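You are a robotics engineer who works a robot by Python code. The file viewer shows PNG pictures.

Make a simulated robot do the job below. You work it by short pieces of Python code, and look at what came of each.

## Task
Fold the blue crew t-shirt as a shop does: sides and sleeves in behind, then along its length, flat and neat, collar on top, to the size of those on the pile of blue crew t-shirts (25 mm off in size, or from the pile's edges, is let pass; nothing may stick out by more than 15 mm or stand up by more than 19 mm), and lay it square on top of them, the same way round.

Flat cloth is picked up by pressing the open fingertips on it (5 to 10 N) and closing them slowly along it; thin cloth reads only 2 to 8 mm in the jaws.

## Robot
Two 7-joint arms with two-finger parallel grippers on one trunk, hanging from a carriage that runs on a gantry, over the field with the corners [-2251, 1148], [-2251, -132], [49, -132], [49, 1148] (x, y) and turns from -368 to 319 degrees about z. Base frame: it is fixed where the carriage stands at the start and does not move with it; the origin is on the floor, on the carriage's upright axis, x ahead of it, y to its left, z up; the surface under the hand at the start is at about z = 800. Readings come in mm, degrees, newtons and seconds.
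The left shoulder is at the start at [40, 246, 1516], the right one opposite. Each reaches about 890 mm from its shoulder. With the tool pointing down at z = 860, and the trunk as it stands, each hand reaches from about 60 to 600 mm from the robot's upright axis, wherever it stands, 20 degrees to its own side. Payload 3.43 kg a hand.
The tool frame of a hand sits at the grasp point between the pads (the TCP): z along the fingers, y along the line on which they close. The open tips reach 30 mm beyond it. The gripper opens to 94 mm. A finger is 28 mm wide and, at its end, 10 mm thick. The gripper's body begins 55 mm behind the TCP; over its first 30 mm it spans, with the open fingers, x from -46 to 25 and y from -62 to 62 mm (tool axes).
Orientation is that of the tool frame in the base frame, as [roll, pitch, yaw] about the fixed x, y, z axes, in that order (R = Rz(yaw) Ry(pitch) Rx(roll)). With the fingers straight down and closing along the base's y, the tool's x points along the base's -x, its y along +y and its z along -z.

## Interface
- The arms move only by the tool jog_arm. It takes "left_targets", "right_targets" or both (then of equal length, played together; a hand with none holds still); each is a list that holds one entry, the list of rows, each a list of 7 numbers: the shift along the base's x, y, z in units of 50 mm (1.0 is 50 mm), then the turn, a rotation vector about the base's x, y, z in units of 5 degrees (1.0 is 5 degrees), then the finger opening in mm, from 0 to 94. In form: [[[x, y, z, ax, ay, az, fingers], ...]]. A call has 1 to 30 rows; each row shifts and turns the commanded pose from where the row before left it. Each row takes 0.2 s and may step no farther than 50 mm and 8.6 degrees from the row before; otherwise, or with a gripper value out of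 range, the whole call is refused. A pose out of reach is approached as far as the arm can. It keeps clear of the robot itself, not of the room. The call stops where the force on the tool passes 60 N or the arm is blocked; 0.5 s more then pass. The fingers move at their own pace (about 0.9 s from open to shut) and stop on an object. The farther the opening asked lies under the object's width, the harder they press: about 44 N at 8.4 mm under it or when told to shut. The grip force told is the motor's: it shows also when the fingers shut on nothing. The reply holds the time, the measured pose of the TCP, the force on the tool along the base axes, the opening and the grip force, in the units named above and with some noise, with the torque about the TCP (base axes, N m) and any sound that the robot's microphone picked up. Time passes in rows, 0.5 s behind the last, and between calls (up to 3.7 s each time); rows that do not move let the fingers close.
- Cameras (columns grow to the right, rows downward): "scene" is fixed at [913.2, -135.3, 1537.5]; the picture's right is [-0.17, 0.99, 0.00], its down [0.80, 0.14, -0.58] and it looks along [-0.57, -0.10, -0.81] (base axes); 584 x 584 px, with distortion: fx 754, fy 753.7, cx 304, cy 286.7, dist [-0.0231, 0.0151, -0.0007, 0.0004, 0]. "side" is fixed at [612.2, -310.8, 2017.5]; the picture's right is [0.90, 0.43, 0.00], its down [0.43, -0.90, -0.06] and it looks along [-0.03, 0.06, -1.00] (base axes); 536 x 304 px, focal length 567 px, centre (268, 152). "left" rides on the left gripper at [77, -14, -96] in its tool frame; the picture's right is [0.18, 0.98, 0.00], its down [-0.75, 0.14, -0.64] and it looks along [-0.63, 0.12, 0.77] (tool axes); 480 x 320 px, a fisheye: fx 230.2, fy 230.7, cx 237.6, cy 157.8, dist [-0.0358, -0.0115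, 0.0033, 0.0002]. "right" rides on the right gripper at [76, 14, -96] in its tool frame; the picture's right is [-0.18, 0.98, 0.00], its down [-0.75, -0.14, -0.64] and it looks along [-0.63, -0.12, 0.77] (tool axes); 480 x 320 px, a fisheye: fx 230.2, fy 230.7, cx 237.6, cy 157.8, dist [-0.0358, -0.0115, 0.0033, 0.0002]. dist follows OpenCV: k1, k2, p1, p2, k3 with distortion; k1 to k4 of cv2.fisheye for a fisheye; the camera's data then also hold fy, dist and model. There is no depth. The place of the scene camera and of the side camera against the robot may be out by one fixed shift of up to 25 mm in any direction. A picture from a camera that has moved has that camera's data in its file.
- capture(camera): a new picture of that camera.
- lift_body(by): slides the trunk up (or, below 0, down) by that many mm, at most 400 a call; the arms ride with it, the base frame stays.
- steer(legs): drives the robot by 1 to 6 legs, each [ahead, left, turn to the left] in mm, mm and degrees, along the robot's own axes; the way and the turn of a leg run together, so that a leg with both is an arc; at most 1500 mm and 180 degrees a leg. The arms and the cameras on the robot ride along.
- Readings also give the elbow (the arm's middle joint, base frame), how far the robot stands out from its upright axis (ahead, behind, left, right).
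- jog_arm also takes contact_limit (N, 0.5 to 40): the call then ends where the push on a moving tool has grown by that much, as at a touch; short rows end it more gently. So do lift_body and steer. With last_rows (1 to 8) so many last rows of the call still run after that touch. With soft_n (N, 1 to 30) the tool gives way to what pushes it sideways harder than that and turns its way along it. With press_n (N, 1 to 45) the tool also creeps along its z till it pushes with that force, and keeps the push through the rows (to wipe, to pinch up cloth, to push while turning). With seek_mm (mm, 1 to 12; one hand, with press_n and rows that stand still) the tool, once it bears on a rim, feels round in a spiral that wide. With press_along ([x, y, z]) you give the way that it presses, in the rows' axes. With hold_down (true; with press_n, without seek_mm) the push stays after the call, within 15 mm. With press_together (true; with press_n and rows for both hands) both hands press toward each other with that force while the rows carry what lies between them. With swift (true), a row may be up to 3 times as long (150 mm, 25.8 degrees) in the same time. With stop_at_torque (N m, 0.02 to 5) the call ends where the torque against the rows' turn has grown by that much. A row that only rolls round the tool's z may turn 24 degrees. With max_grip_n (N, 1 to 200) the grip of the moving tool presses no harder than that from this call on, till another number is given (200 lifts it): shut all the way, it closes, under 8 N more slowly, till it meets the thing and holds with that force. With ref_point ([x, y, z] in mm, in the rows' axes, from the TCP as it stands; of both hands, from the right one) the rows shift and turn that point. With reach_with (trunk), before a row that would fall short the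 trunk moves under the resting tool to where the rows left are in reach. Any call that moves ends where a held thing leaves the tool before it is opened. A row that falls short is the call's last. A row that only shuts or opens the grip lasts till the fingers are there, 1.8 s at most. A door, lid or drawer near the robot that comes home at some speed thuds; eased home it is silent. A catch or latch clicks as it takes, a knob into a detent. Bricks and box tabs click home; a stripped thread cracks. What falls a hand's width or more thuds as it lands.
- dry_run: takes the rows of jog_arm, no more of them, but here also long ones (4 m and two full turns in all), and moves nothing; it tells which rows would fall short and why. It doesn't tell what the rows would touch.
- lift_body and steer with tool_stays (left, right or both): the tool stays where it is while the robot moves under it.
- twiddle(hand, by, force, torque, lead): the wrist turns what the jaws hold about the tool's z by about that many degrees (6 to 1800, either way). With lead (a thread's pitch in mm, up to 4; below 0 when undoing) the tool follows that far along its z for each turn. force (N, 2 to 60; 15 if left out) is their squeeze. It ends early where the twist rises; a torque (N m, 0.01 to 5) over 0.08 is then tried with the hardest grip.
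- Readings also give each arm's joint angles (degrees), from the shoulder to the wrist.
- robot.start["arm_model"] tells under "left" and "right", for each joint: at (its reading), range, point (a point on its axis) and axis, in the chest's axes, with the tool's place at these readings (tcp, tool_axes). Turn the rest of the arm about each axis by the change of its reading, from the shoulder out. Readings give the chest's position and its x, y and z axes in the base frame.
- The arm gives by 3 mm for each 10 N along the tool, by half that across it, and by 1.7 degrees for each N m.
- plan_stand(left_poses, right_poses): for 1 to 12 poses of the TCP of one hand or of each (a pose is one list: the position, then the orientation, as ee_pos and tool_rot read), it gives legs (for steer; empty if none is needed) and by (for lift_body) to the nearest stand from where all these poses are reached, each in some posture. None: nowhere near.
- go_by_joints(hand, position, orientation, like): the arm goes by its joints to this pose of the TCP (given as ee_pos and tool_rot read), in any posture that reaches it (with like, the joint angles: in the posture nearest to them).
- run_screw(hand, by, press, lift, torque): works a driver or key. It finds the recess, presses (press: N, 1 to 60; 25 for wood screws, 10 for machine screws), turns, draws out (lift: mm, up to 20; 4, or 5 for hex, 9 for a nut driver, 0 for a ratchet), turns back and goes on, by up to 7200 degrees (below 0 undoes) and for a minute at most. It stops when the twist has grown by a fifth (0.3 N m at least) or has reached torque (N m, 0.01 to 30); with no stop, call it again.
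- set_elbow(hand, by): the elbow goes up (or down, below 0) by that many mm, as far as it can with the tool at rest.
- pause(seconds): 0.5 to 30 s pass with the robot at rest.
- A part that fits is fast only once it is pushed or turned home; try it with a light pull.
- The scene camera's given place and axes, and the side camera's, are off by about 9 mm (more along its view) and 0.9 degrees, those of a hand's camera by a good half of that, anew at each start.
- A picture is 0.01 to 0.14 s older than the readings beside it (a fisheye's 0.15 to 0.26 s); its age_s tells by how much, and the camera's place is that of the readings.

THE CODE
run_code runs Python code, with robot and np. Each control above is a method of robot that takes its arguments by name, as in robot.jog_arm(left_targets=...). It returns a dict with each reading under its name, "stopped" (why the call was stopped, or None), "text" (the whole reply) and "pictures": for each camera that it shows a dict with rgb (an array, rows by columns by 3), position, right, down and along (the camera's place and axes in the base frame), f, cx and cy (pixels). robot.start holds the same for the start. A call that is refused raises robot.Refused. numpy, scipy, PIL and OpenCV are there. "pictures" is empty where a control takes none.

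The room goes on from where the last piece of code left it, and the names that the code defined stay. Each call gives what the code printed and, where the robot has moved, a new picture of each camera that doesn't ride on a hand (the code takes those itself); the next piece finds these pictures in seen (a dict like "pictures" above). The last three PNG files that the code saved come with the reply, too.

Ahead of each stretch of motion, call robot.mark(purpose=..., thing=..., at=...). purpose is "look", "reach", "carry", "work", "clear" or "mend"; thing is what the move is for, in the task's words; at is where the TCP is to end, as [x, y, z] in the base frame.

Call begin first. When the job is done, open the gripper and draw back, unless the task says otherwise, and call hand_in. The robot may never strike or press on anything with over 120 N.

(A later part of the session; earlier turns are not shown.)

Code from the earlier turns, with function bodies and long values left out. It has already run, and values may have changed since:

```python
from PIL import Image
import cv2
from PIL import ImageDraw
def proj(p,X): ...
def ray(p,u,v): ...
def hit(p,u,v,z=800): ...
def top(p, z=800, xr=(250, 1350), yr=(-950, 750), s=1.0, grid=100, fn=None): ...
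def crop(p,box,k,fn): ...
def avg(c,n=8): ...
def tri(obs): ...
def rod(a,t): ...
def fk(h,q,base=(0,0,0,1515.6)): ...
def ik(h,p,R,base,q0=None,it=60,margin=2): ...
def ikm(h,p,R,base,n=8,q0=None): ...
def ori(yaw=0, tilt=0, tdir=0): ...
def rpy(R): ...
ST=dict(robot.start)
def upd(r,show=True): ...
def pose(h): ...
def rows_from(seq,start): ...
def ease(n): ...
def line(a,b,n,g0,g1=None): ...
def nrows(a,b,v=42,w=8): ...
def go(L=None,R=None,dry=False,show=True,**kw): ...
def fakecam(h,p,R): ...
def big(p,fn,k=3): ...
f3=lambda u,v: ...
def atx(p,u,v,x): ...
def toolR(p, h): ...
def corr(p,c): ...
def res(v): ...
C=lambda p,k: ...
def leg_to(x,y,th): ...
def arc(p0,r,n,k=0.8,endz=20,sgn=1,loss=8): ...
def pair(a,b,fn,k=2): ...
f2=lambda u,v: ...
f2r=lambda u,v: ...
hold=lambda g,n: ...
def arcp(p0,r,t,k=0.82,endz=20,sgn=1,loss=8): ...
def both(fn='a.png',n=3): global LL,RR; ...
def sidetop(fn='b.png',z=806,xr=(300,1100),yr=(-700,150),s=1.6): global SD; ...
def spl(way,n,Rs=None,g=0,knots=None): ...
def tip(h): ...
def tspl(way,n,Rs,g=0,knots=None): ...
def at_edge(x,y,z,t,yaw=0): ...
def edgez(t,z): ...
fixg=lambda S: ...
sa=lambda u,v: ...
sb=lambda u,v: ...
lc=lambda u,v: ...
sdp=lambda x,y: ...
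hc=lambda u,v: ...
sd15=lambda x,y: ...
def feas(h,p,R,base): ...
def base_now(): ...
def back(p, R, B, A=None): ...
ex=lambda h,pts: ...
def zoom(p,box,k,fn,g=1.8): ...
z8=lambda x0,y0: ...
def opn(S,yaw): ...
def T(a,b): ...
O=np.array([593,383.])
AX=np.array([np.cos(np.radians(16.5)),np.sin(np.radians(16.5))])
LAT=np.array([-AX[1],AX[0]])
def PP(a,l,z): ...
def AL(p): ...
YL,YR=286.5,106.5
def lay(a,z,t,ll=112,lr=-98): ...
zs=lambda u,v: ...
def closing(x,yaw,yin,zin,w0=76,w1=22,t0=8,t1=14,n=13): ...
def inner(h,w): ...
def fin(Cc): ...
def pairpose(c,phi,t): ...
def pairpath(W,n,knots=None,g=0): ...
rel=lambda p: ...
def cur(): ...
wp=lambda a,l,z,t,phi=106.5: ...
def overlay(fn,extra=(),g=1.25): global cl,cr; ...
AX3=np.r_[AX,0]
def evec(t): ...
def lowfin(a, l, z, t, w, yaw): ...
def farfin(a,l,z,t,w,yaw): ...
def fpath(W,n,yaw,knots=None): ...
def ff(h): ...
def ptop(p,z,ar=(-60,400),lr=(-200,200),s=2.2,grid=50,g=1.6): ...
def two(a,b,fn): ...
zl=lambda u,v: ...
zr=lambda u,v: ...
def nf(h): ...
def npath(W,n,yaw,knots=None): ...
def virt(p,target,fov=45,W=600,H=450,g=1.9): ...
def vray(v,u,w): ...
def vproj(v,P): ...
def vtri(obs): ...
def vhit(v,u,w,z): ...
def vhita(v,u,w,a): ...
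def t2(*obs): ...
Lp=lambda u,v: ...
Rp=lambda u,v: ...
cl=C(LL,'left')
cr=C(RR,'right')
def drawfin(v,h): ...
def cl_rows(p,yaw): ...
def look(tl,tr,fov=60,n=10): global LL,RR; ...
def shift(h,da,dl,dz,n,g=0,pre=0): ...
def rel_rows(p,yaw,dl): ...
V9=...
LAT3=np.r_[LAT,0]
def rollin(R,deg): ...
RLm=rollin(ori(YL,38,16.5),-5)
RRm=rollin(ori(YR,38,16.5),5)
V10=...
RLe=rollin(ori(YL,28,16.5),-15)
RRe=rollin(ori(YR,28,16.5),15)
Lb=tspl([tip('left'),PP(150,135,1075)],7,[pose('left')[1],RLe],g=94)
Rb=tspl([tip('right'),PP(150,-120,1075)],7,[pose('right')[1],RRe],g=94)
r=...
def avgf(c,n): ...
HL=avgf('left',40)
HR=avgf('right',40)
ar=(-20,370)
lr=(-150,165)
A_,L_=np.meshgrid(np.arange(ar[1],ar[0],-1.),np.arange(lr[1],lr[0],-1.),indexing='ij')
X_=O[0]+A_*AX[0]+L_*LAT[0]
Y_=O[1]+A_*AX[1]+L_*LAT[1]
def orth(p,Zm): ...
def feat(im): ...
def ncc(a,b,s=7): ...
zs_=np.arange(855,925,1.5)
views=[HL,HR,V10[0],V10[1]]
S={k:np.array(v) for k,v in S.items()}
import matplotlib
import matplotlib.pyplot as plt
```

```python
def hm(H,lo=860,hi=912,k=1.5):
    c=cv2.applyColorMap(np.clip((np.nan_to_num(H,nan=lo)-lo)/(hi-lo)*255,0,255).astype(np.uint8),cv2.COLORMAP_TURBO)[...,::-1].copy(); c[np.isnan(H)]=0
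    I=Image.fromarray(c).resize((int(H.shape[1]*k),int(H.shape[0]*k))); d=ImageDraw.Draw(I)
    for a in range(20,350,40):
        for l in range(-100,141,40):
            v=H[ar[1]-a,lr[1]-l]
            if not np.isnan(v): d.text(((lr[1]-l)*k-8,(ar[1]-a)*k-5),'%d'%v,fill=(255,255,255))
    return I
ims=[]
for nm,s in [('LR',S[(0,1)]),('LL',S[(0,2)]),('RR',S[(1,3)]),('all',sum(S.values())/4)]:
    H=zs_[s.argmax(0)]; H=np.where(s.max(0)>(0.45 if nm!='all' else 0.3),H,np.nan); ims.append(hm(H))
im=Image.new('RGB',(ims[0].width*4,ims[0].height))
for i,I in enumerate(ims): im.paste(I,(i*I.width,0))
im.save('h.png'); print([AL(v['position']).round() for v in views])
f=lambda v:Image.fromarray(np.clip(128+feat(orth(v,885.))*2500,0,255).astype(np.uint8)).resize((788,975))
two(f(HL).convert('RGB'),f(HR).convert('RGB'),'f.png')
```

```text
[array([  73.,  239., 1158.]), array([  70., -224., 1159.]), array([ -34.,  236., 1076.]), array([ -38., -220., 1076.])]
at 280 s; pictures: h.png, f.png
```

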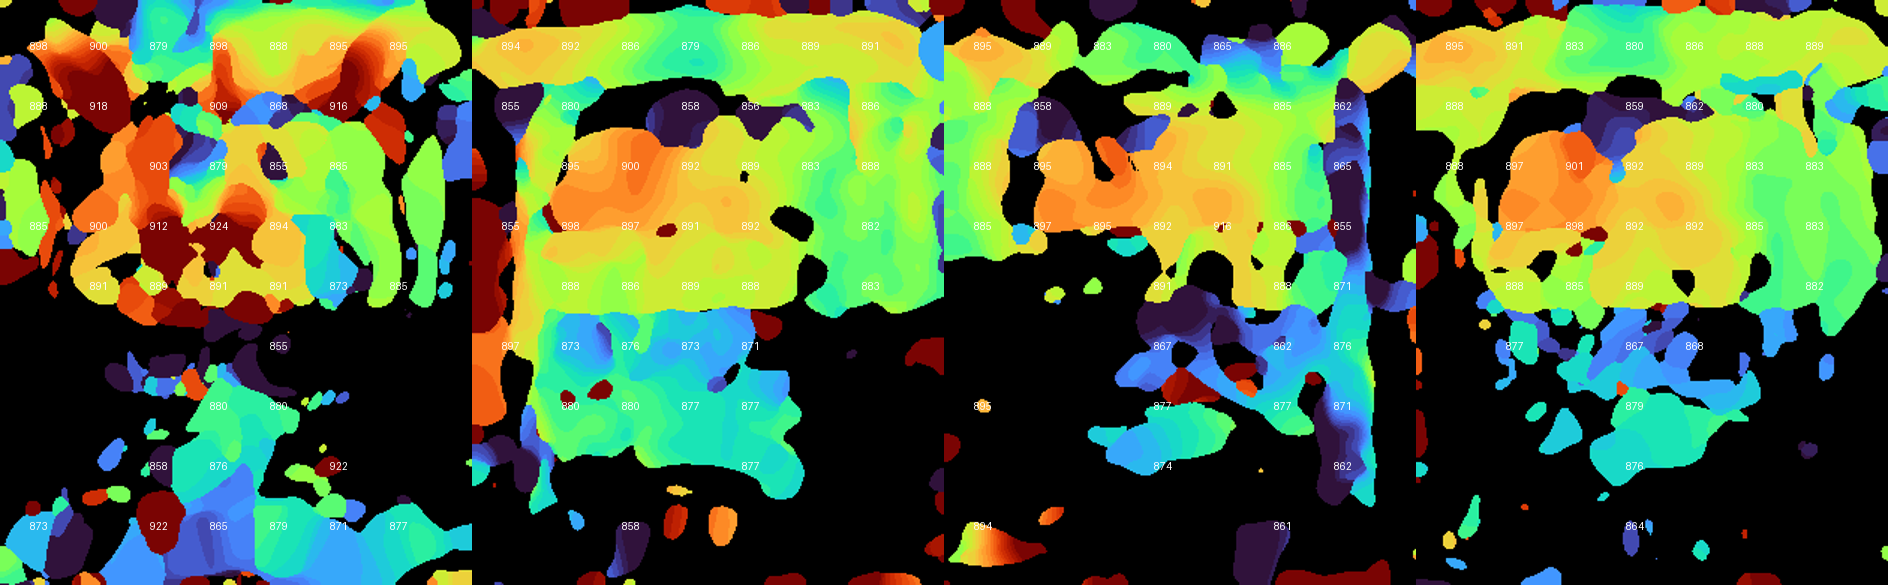

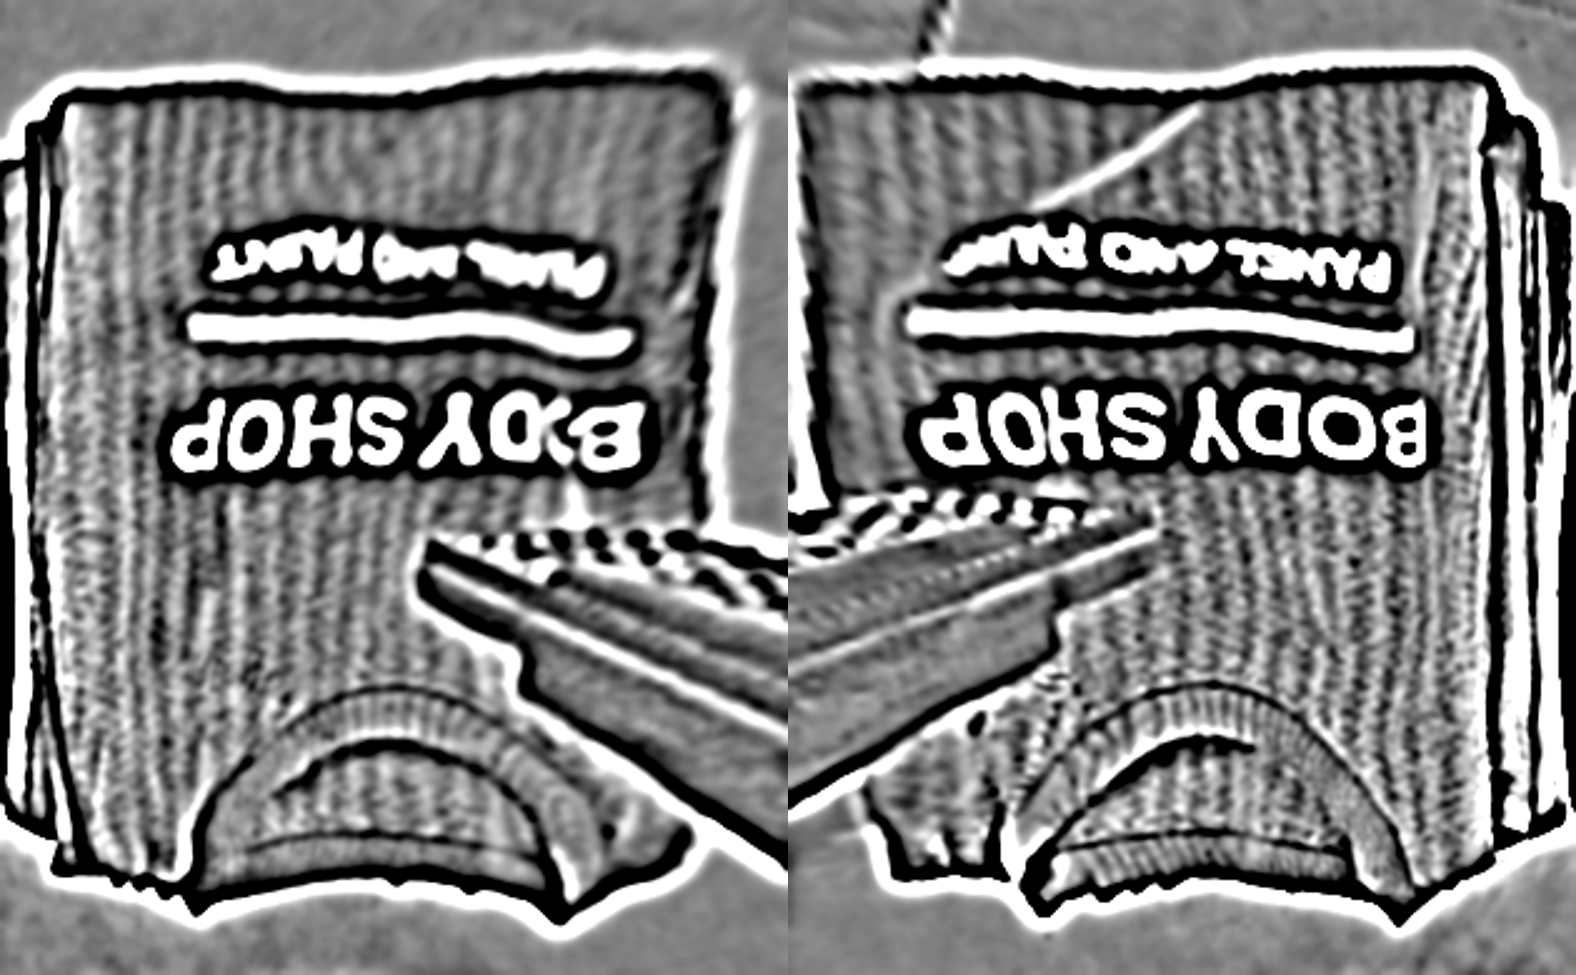

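```python
def mask_of(p):
    im=np.asarray(p['rgb']).astype(np.float32); r_,g_,b_=im[...,0],im[...,1],im[...,2]
    blue=(b_>1.35*r_)&(b_>g_*1.15); m=cv2.morphologyEx(blue.astype(np.uint8),cv2.MORPH_CLOSE,np.ones((13,13),np.uint8)); m=cv2.morphologyEx(m,cv2.MORPH_OPEN,np.ones((5,5),np.uint8))
    m=cv2.erode(m,np.ones((3,3),np.uint8)); return dict(p,rgb=np.repeat(m[...,None],3,2).astype(np.float32))
masks=[mask_of(v) for v in views]
def feat2(im,m):
    g=np.log(im[...,2].clip(1)+5); G=lambda x,s:cv2.GaussianBlur(x,(0,0),s)
    f=(G(g*m,1.0)/(G(m,1.0)+1e-3)-G(g*m,3.5)/(G(m,3.5)+1e-3))*m
    return f/np.sqrt(G(f*f,4)+0.006**2)
H0=np.interp(A_,[0,40,100,150,190,230,270,300,340],[868,875,879,882,888,892,891,888,887]).astype(np.float32)
H0+=np.exp(-((A_-250)/45)**2-((L_-70)/40)**2)*8-np.exp(-((A_-240)/80)**2-((L_+80)/35)**2)*8
Hc=H0.copy()
for rng_,sg in ((9,12),(5,9),(3,7),(2,6)):
    ds=np.linspace(-rng_,rng_,19); Cs=[]
    for d_ in ds:
        M=[(orth(m,Hc+d_)[...,0]>0.9).astype(np.float32) for m in masks]; F=[feat2(orth(v,Hc+d_),m) for v,m in zip(views,M)]
        Cs.append(sum(cv2.GaussianBlur(F[i]*F[j],(0,0),sg) for i,j in ((0,1),(0,2),(1,3),(2,3),(0,3),(1,2))))
    Cs=np.array(Cs); dd=ds[Cs.argmax(0)].astype(np.float32); w=(Cs.max(0)-Cs.mean(0)).clip(0.01).astype(np.float32)**2
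    Hc=Hc+cv2.GaussianBlur(dd*w,(0,0),sg*0.7)/cv2.GaussianBlur(w,(0,0),sg*0.7)
ins=(A_>20)&(A_<335)&(L_>-112)&(L_<132)
print('median',np.median(Hc[ins]).round(1),'pcts',np.percentile(Hc[ins],[5,25,75,95,99,100]).round(1)); k=np.argmax(np.where(ins,Hc,0)); print(A_.flat[k],L_.flat[k])
I=hm(np.where(ins,Hc,np.nan),k=2.2); o_=lambda v:Image.fromarray(np.clip(orth(v,Hc)*1.5,0,255).astype(np.uint8)).resize(I.size)
im=Image.new('RGB',(I.width*3,I.height)); im.paste(I,(0,0)); im.paste(o_(HL),(I.width,0)); im.paste(o_(HR),(2*I.width,0)); im.save('h.png')
a=virt(V9[0],PP(250,30,890),fov=40,W=950,H=450); b=virt(V9[1],PP(250,0,890),fov=40,W=950,H=450)
for v in (a,b):
    d=ImageDraw.Draw(v['img'])
    for z,col in ((895,(0,255,0)),(900,(255,255,0)),(905,(255,0,0))):
        for aa,ll in ((260,62),(275,50),(235,85),(290,40),(338,130),(340,-110)):
            q=vproj(v,PP(aa,ll,z)); d.ellipse([q[0]-2,q[1]-2,q[0]+2,q[1]+2],fill=col)
two(a['img'],b['img'],'v.png')
```

```text
median 880.4 pcts [868.4 875.6 887.4 894.  898.9 901.9]
259.0 52.0
at 280 s; pictures: v.png
```

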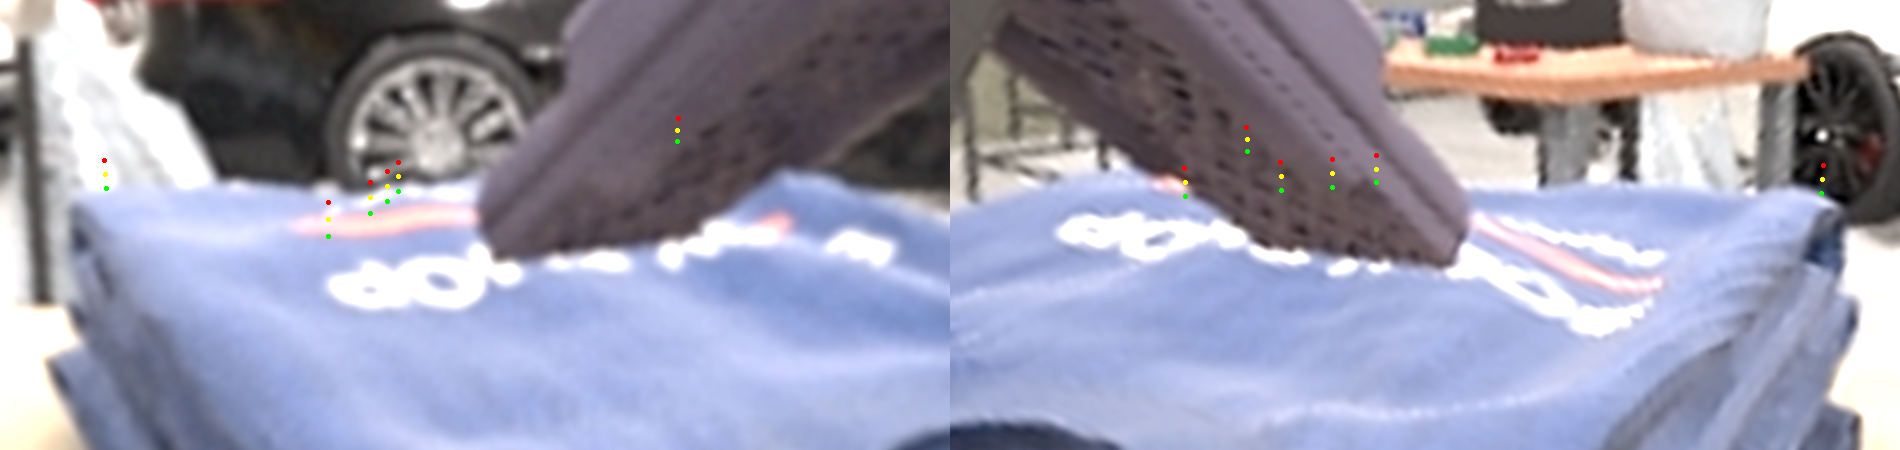

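View /tmp/h.png

```text
The path /tmp/h.png does not exist. Please provide a valid path.
```

```python
Image.open('h.png').save('h2.png')
for a in range(340,190,-10): print(a,' '.join('%3d'%(Hc[ar[1]-a,lr[1]-l]-800) for l in range(130,-111,-10)))
```

```text
340  83  83  82  80  79  77  76  76  76  74  70  70  70  71  72  75  77  79  80  80  80  80  80  83  83
330  83  83  82  80  79  78  78  80  79  76  73  74  76  78  78  78  77  78  79  79  79  79  85  89  83
320  82  83  81  79  78  80  83  82  82  79  78  80  83  84  84  83  78  77  76  76  75  75  83  89  82
310  81  81  80  78  78  84  87  86  85  84  83  84  85  85  86  85  80  76  75  74  73  77  87  87  82
300  80  81  80  79  83  87  88  87  86  85  86  86  86  85  85  84  82  80  78  78  80  87  91  87  82
290  88  87  83  84  87  89  89  89  89  89  89  88  87  86  86  87  85  82  80  81  84  86  86  86  84
280  89  88  85  86  89  90  91  93  94  95  94  91  88  88  89  88  87  85  83  83  84  83  83  86  87
270  89  88  86  89  92  93  96  99 100  99  97  94  91  91  90  89  88  87  86  84  83  83  84  86  88
260  87  86  87  93  95  96  98 100 101 100  97  95  93  92  91  89  88  88  86  84  83  83  84  86  83
250  83  83  84  90  94  97  98 100 100  98  96  94  92  90  88  86  85  88  87  84  83  82  83  88  83
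240  84  84  86  90  89  89  91  94  95  92  88  85  86  88  88  87  83  90  93  88  85  83  83  85  83
230  85  86  91  94  94  90  91  93  93  90  88  86  89  92  91  90  88  94  94  91  88  85  83  83  84
220  83  86  90  93  96  95  95  95  95  94  93  91  91  93  94  94  94  92  90  87  83  81  82  83  84
210  82  88  89  91  94  93  92  93  93  94  93  91  90  91  93  93  93  91  88  85  81  80  83  85  84
200  87  88  88  92  92  91  89  90  92  92  92  90  89  90  91  92  92  90  88  85  80  80  83  85  82
at 280 s; pictures: none, as the robot has not moved
```

```python
def patpose(a,l,z,t,hd,g=0):
    # z is the height of the lowest fingertip corner
    R=ori(270+hd,t,hd); e=np.array([np.cos(np.radians(hd))*np.cos(np.radians(t)),np.sin(np.radians(hd))*np.cos(np.radians(t)),np.sin(np.radians(t))])
    return (PP(a,l,z)+10*e-30*R[:,2],R,g)
for t,hd in ((40,0),(45,0),(45,-10),(50,-5),(55,-5)):
    P=line(pose('left'),patpose(268,42,925,t,hd)[:2],9,94,0)+line(patpose(268,42,925,t,hd)[:2],patpose(268,42,866,t,hd)[:2],5,0)
    print(t,hd,end=': '); r=go(P,None,dry=True)
print(ST['trunk travel left (down, up)'],ST['stands out'])
```

```text
40 0: left hand would fall short: row 9, 11, 12, 13 (row 9: the arm is stretched; short by 4.0 mm and 0.0 degrees; the last pose is in reach with the trunk moved by -100.0 mm; with reach_with the robot looks for a place from which the rows are in reach)
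45 0: left hand would fall short: row 12, 13, 14 (row 12: the arm is stretched; short by 9.0 mm and 0.0 degrees; the last pose is in reach with the trunk moved by -50.0 mm; with reach_with the robot looks for a place from which the rows are in reach)
45 -10: left hand would fall short: row 12, 13 (row 12: joint 3 at its end (1 is at the shoulder); short by 18.0 mm and 0.0 degrees; the last pose is in reach with the trunk moved by -50.0 mm; with reach_with the robot looks for a place from which the rows are in reach)
50 -5: left hand would fall short: row 14 (row 14: the arm is stretched; short by 8.0 mm and 0.0 degrees; the last pose is in reach with the trunk moved by -50.0 mm; with reach_with the robot looks for a place from which the rows are in reach)
55 -5: every row is in reach
[-459.0, 322.0] [760.0, 90.0, 440.0, 480.0]
at 280 s; pictures: scene, side
```

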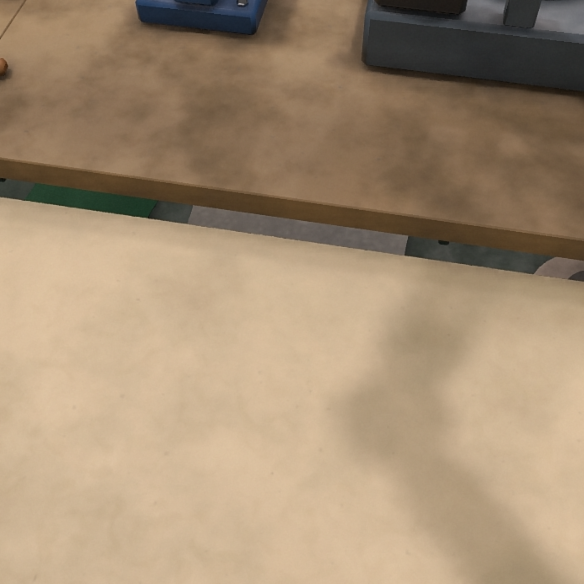

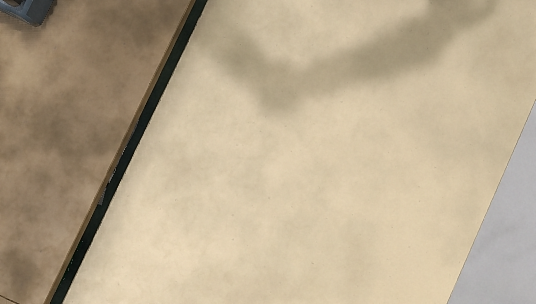

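```python
def pat2(a,l,z,t=56,hd=-3,g=24):
    R=ori(180+hd,t,hd); e=np.array([np.cos(np.radians(hd))*np.cos(np.radians(t)),np.sin(np.radians(hd))*np.cos(np.radians(t)),np.sin(np.radians(t))])
    return (PP(a,l,z)+12*e-30*R[:,2],R,g)
p1=pat2(258,57,945); p2=pat2(261,55,874)
P=spl([pose('left')[0],p1[0],p2[0]],19,[pose('left')[1],p1[1],p2[1]],g=[94,24,24],knots=[0,.72,1])
r=go(P+[pat2(261,55,860)],None,dry=True)
if 'every row' in r['text']:
    robot.mark(purpose='work',thing='pat the hump in the folded t-shirt flat',at=[float(v) for v in p2[0].round()])
    r=go(P,None)
    r=upd(robot.jog_arm(left_targets=hold(24,6),press_n=12,press_along=[0,0,-1]))
    print(AL(tip('left')),AL(tip('left')-(pat2(0,0,0)[0]+30*p2[1][:,2]-PP(0,0,0))))
    LL=avg('left',6); RR=avg('right',6); overlay('b2.png')
```

```text
every row is in reach
Traceback (most recent call last):
  File "code115", line 10, in <module>
    r=go(P,None)
  File "code5", line 32, in go
    return upd(robot.jog_arm(**a,**kw),show)
               ~~~~~~~~~~~~~^^^^^^^^^^
Refused: row 3 steps farther than a row can; nothing moved
at 280 s; pictures: scene, side
```

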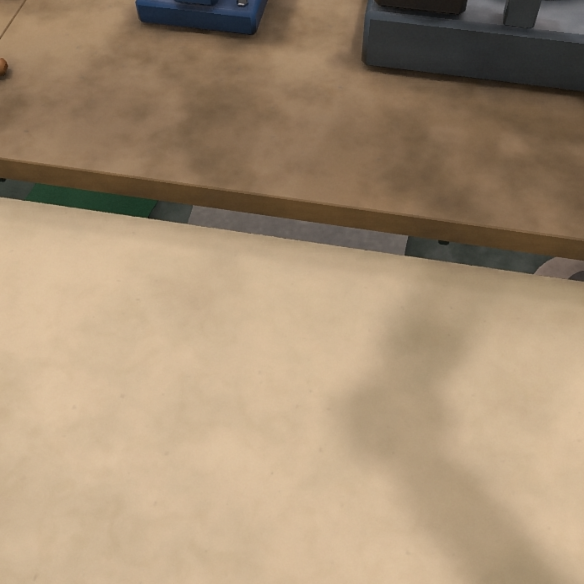

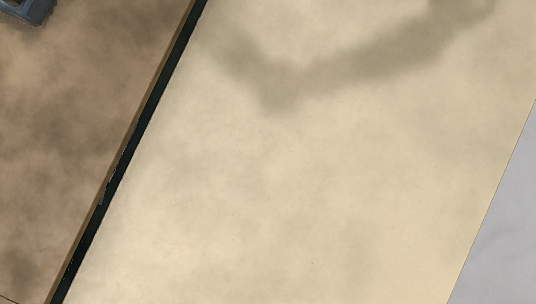

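```python
P=spl([pose('left')[0],p1[0],p2[0]],23,[pose('left')[1],p1[1],p2[1]],g=[94,24,24],knots=[0,.77,1])
rows=np.array(rows_from(P,pose('left'))); print(np.linalg.norm(rows[:,3:6],axis=1).max()*5)
r=go(P,None,dry=True)
if 'every row' in r['text']:
    robot.mark(purpose='work',thing='pat the hump in the folded t-shirt flat',at=[float(v) for v in p2[0].round()])
    r=go(P,None)
    r=upd(robot.jog_arm(left_targets=hold(24,6),press_n=12,press_along=[0,0,-1]))
    low=lambda:AL(tip('left')-(pat2(0,0,0)[0]+30*p2[1][:,2]-PP(0,0,0)))
    print(low())
    LL=avg('left',6); RR=avg('right',6); overlay('b2.png')
```

```text
7.067779600957552
every row is in reach
t 285.1 stopped None base [37.9, 360.4, 9.9] chest [42.5, 359.5, 1305.9]
  left [810.1, 511.5, 900.6] [179.8, -56.1, -2.8] F [0.0, -1.4, 0.1] w 23.8 0.0 elb [361.0, 619.0, 1197.0] q [74.2, -3.4, -125.3, 32.8, -11.0, -15.4, -55.0]
  right [759.0, 299.8, 1100.8] [-152.0, 15.1, -73.3] F [-3.2, 1.5, -0.6] w 91.4 0.1 elb [445.0, 13.0, 1327.0] q [94.4, 34.1, -93.6, 73.0, -58.7, 0.2, 36.9]
t 286.5 stopped None base [37.9, 360.3, 9.9] chest [43.3, 360.1, 1306.4]
  left [812.3, 511.5, 896.4] [179.4, -56.6, -2.5] F [-3.3, 0.4, 11.3] w 23.8 0.0 elb [359.0, 613.0, 1190.0] q [72.8, -4.4, -125.4, 30.2, -9.8, -14.7, -55.4]
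  right [760.0, 300.5, 1100.9] [-151.9, 15.1, -73.3] F [-2.4, 0.7, -0.4] w 91.4 0.1 elb [445.0, 13.0, 1327.0] q [94.3, 34.1, -93.6, 73.0, -58.6, 0.1, 36.8]
[264.02  54.71 869.94]
at 287 s; pictures: scene, side, b2.png
```

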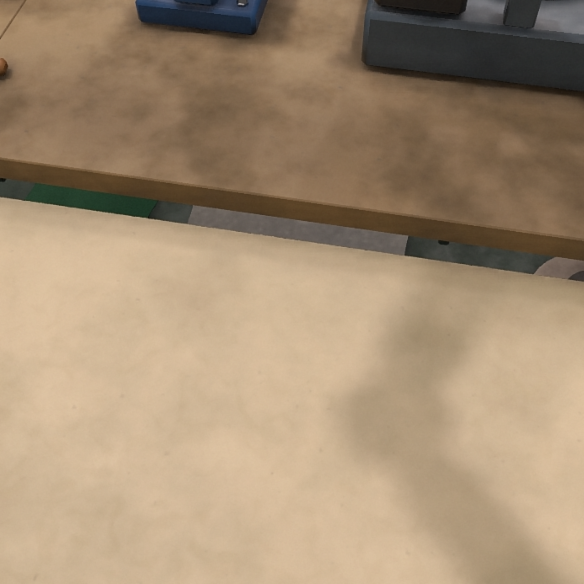

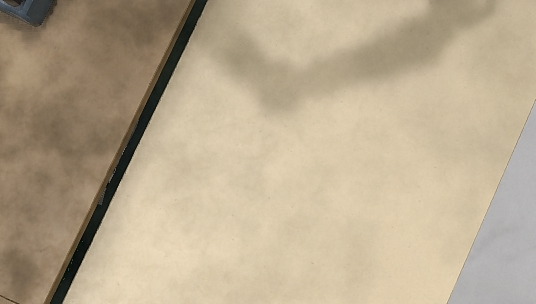

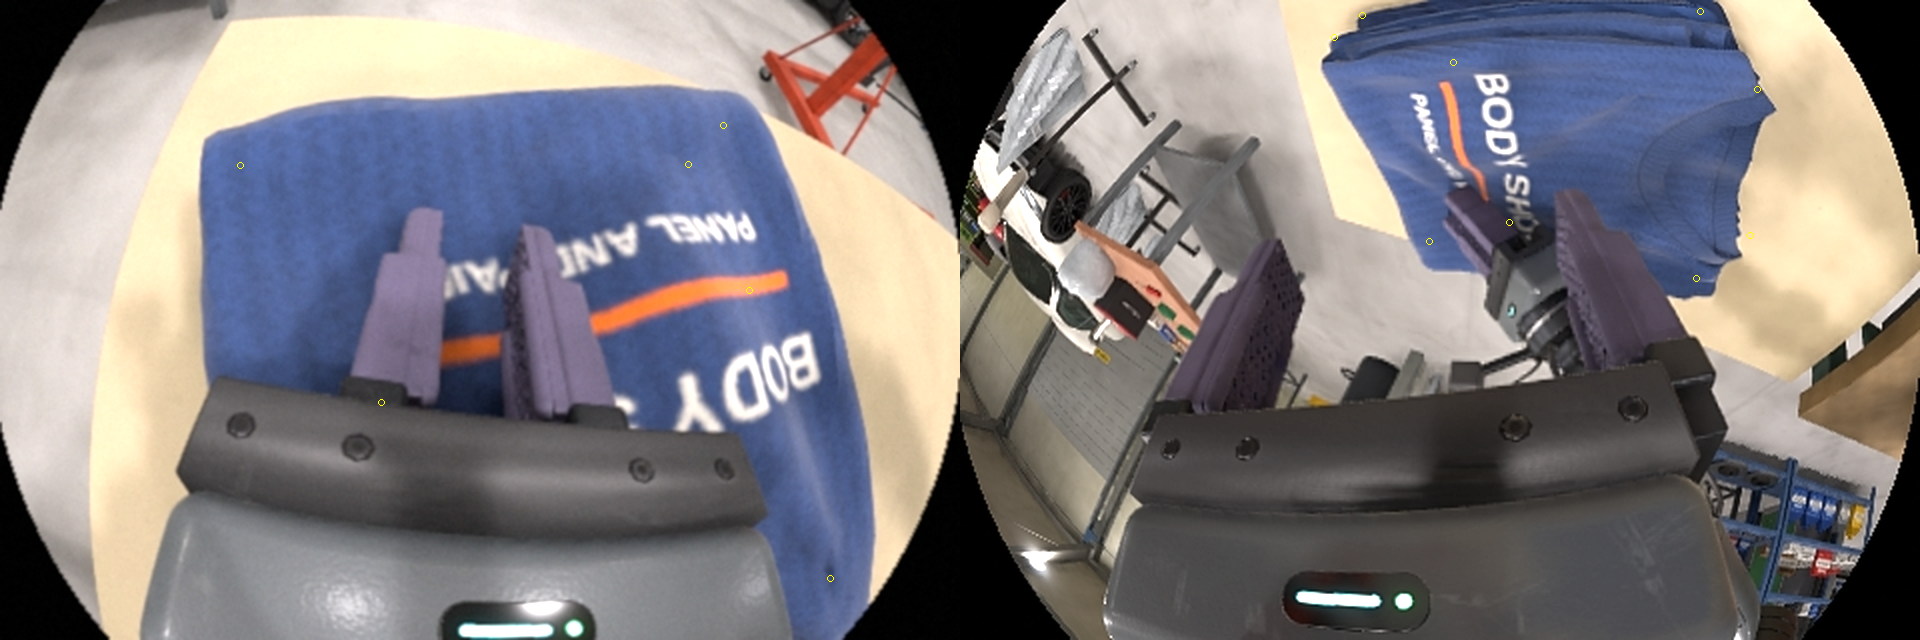

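```python
q1=pat2(262,56,915); q2=pat2(228,80,975,t=54)
P=spl([pose('left')[0],q1[0],q2[0]],8,[pose('left')[1],q1[1],q2[1]],g=24,knots=[0,.45,1])
robot.mark(purpose='clear',thing='folded t-shirt on the pile',at=[float(v) for v in q2[0].round()])
r=go(P,None)
HR2=avgf('right',24); HL2=avgf('left',24)
def dmap(Ha,va,vb,rng_=12,sg=6):
    # height change that makes picture vb look like va did on the surface Ha
    ma=(orth(mask_of(va),Ha)[...,0]>0.9).astype(np.float32); Fa=feat2(orth(va,Ha),ma); mb=mask_of(vb); ds=np.arange(-rng_,rng_+.1,1); Cs=[]
    for d_ in ds:
        m=(orth(mb,Ha+d_)[...,0]>0.9).astype(np.float32); Cs.append(cv2.GaussianBlur(Fa*feat2(orth(vb,Ha+d_),m),(0,0),sg))
    Cs=np.array(Cs); return ds[Cs.argmax(0)],Cs.max(0)
D,Q=dmap(Hc,HR,HR2)
for a in range(320,170,-10): print(a,' '.join(('%3d'%D[ar[1]-a,lr[1]-l] if Q[ar[1]-a,lr[1]-l]>0.2 else '  .') for l in range(130,-111,-10)))
o_=lambda v:Image.fromarray(np.clip(orth(v,Hc)*1.5,0,255).astype(np.uint8)).resize((630,780))
im=Image.new('RGB',(1890,780))
for i,v in enumerate((HR,HR2,HL2)): im.paste(o_(v),(630*i,0))
im.save('h2.png')
```

```text
t 289.9 stopped None base [37.9, 360.4, 9.9] chest [42.3, 359.4, 1305.9]
  left [769.0, 525.3, 995.4] [-179.6, -53.4, -3.1] F [1.6, -1.3, 0.0] w 23.8 0.0 elb [364.0, 709.0, 1291.0] q [90.1, 11.8, -119.8, 66.7, -23.2, -26.1, -50.6]
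  right [758.8, 299.7, 1100.9] [-152.0, 15.1, -73.3] F [-3.2, 0.1, -0.1] w 91.4 0.0 elb [445.0, 13.0, 1327.0] q [94.5, 34.1, -93.6, 73.0, -58.7, 0.2, 36.9]
320  -4  -4  -5  11  11  -5  -5  -4  -5  -4  -3  -2   .  -5  -5  -5  -5  -5  -4  -3  -4  -4  -4  -2  -2
310   8   9  10  10  10  10  11  -6  -6  -6  -4  -3  -8  -6  -6  -7  -6  -5  -4  -2   0  -3  -3  -4  -4
300  -7   8   8   9   9   9   9  -7  -7  -8  12  -8  -8  -6  12  -7  -6  -5  -3   0   1   1  -2  -2  -5
290  -8  -7   8   8   9   9   8  -9  -9  10  12  12  12  11  12  12  12  12  -3  -4   1   1  -1  -1  -5
280  -7   8   8   7   7 -10   . -10 -10   7   .   .  12  11  12  12  12  12  -1   1   0   0  -1  -1  -3
270   6   6   6   . -12 -11 -11 -11  -9  -9  -9   1   3   1   0   2   3   3   0   0   0  -1  -1  -1  -2
260  -8  -8  -9   . -12 -12 -12 -12  10   1   2   2   2   0   0   1   2   2  -1   0   1   0  -1   0  -1
250 -10  -9  -4  -3  -2  -1   1   4  10   1   2   2   1   2   3   4   4   3   1   1   2   1   0   0  -1
240   3   2  -3 -11 -10   0   1   4   5   3   3   2   2   2   4   4   5   5   4   3   3   1   0   0  -1
230  -8  -7 -10  -9  -8   1  -1  -1   0   3   5   4   2   1   2   3   4   5   4   4   3   2   0   0   0
220  -6   .   .   2   3   1   0   0   2   4   6   7   7   .  -1   0   2   3   3   4   3   3   1   0   0
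210  -6   7   7   .   .  -5  -4   2   .   6   7   7   .  -4  -3   0   2   2   2   3   2   3   1   0   0
200   6   6   6   .   .  -6   7   6   .   6   7   .   .  -5  -4  -2   1   0   1   1   1   2   0   1   0
190  -7   6   6   .   8   7   7   .  12  12   8   8   .  -5  -5  -4   2   1   1   3   2   3   1   1   0
180   .  -7   6   .   .   7   .   2   4   .   .  10   .  12  -4   .   .   2   1   2   1   2   0   1  -1
at 290 s; hardest press of base, trunk or arm so far: 57 N; pictures: scene, side, h2.png
```

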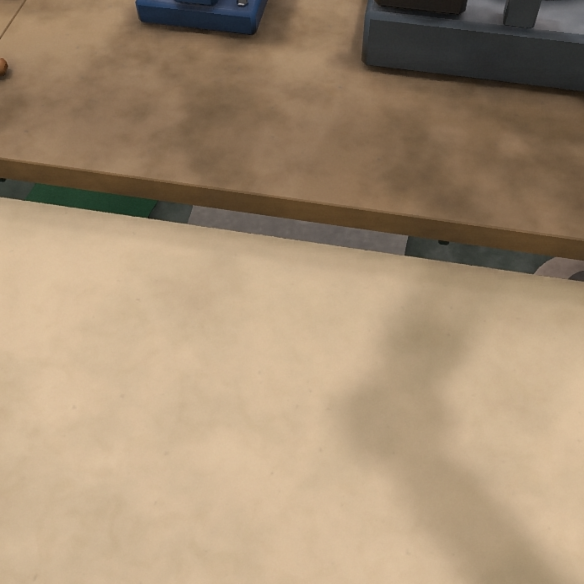

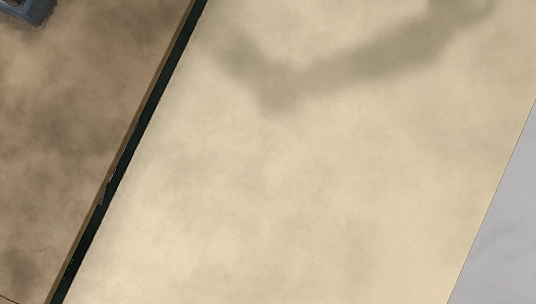

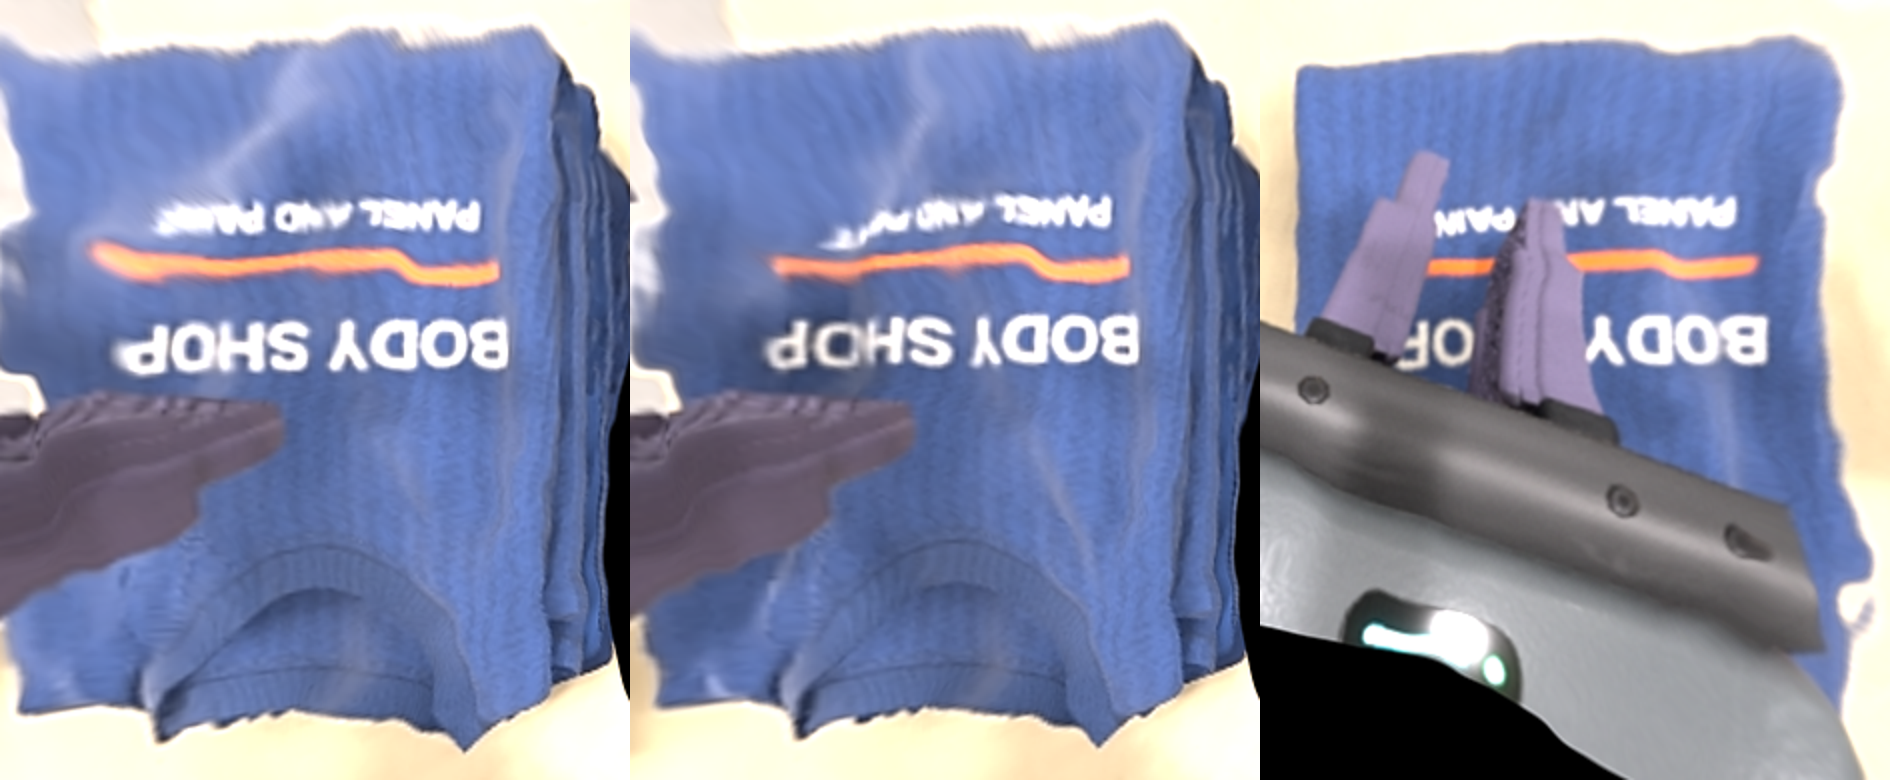

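```python
print(r['text'])
print(ST['stands out'])
pair(avg('left',4),avg('right',4),'b2.png')
for h in ('left','right'):
    x,Rc,pts,ax=fk(h,np.array(ST[h+'_joint angles'],float),base_now()); print(h,np.round(pts).tolist(),x.round())
x,Rc,pts,ax=fk('left',np.array([72.8,-4.4,-125.4,30.2,-9.8,-14.7,-55.4]),base_now()); print('at pat',np.round(pts).tolist(),x.round())
```

```text
time: 289.9
left_ee_pos: [769.0, 525.3, 995.4]
left_tool_rot: [-179.6, -53.4, -3.1]
left_contact_force: [1.6, -1.3, 0.0]
left_wrist_torque: [0.29, 0.37, 0.24]
left_grip_width: 23.8
left_grip_force: 0.0
left_joint angles: [90.1, 11.8, -119.8, 66.7, -23.2, -26.1, -50.6]
left_elbow: [364.0, 709.0, 1291.0]
right_ee_pos: [758.8, 299.7, 1100.9]
right_tool_rot: [-152.0, 15.1, -73.3]
right_contact_force: [-3.2, 0.1, -0.1]
right_wrist_torque: [-0.24, -0.31, -0.27]
right_grip_width: 91.4
right_grip_force: 0.0
right_joint angles: [94.5, 34.1, -93.6, 73.0, -58.7, 0.2, 36.9]
right_elbow: [445.0, 13.0, 1327.0]
left joints allow a turn about the tool's z of: [140.0, -300.0]
the left upper arm leant on something, up to 57 N
trunk travel left (down, up): [-459.0, 322.0]
robot x, y, heading: [37.9, 360.4, 9.9]
stands out: [780.0, 90.0, 370.0, 480.0]
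chest position: [42.3, 359.4, 1305.9]
chest axes: [[0.9851, 0.1718, 0.0], [-0.1718, 0.9851, 0.0], [0.0, 0.0, 1.0]]
hardest press of base, trunk or arm so far: 57 N
[780.0, 90.0, 370.0, 480.0]
left [[52.0, 537.0, 1306.0], [39.0, 609.0, 1306.0], [134.0, 646.0, 1306.0], [364.0, 709.0, 1291.0], [575.0, 561.0, 1168.0], [617.0, 533.0, 1109.0], [661.0, 531.0, 1076.0]] [769. 526. 996.]
right [[111.0, 196.0, 1306.0], [124.0, 124.0, 1306.0], [216.0, 82.0, 1313.0], [445.0, 13.0, 1327.0], [655.0, 205.0, 1330.0], [686.0, 233.0, 1263.0], [707.0, 252.0, 1216.0]] [ 759.  300. 1101.]
at pat [[52.0, 537.0, 1306.0], [39.0, 609.0, 1306.0], [136.0, 618.0, 1276.0], [359.0, 612.0, 1189.0], [597.0, 538.0, 1051.0], [653.0, 519.0, 1000.0], [698.0, 516.0, 970.0]] [811. 510. 896.]
at 290 s; hardest press of base, trunk or arm so far: 57 N; pictures: b2.png
```

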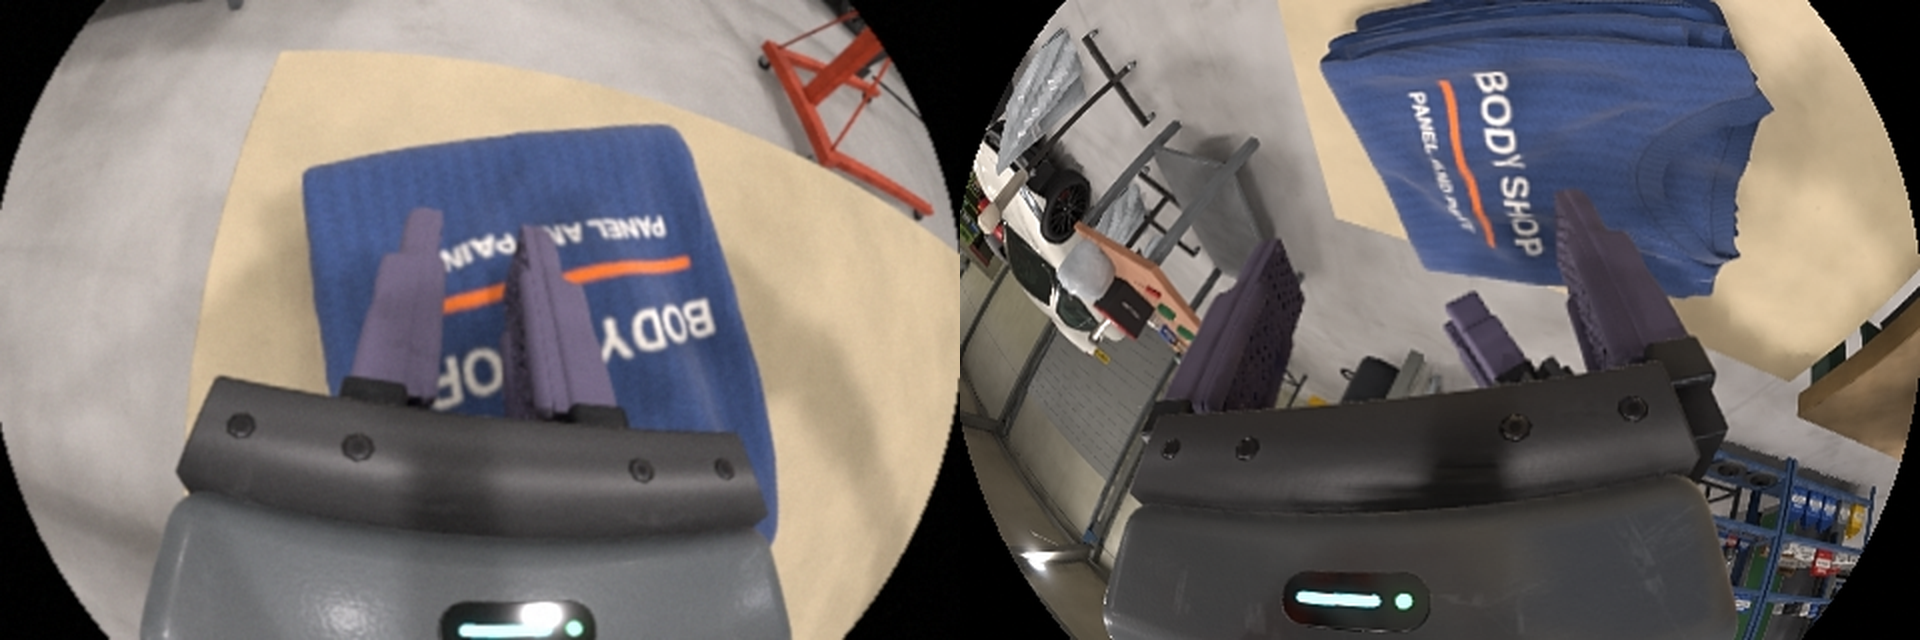

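```python
pics={}
def collect(nm,o,dep=0):
    if isinstance(o,dict) and 'rgb' in o and 'position' in o: pics[nm]=o
    elif dep<2 and isinstance(o,dict):
        for k,v in list(o.items())[:40]: collect(f'{nm}.{k}',v,dep+1)
    elif dep<2 and isinstance(o,(list,tuple)) and len(o)<40:
        for i,v in enumerate(o): collect(f'{nm}.{i}',v,dep+1)
for k,v in list(globals().items()):
    if k not in ('pics','masks') and not k.startswith('_'): collect(k,v)
collect('start',robot.start)
T_=np.array([250,615,1100.]); seenpos=set(); good=[]
for k,p in pics.items():
    key=tuple(np.round(np.array(p['position'])/8).astype(int))
    if key in seenpos: continue
    d=T_-p['position']; c_=d@np.array(p['along'])/np.linalg.norm(d)
    if c_<0.35: continue
    u,v=proj(p,T_); Hh,Ww=p['rgb'].shape[:2]
    if -20<u<Ww+20 and -20<v<Hh+20: seenpos.add(key); good.append(k); print(k,np.round(p['position']),round(u),round(v),p['rgb'].shape)
print(len(pics))
```

```text
L1 [ 403.  123. 1202.] 464 188 (320, 480, 3)
R1 [ 346. -533. 1099.] 285 234 (320, 480, 3)
cr [ 725.  189. 1159.] 436 292 (320, 480, 3)
LP [ 677.   92. 1156.] -4 243 (320, 480, 3)
V11.1 [ 723.  189. 1159.] 435 292 (320, 480, 3)
74
at 290 s; hardest press of base, trunk or arm so far: 57 N; pictures: none, as the robot has not moved
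```

```python
ims=[]
for k in ('L1','R1','LP','V11.1'):
    p=pics[k]; p=dict(p,rgb=np.clip(np.asarray(p['rgb']),0,255).astype(np.uint8))
    v=virt(p,[220,615,1080],fov=70 if k!='R1' else 50,W=900,H=600,g=1.5); d=ImageDraw.Draw(v['img'])
    for seg,col in ((([39,609,1306],[359,612,1189]),(255,0,0)),(([39,609,1306],[364,709,1291]),(0,255,0)),(([303,300,857],[303,900,857]),(255,255,0))):
        d.line([tuple(vproj(v,np.array(q,float))) for q in seg],fill=col,width=2)
    ims.append(v['img'])
im=Image.new('RGB',(1800,1200))
for i,I in enumerate(ims): im.paste(I,(900*(i%2),600*(i//2)))
im.save('o.png')
```

```text
at 290 s; hardest press of base, trunk or arm so far: 57 N; pictures: o.png
```

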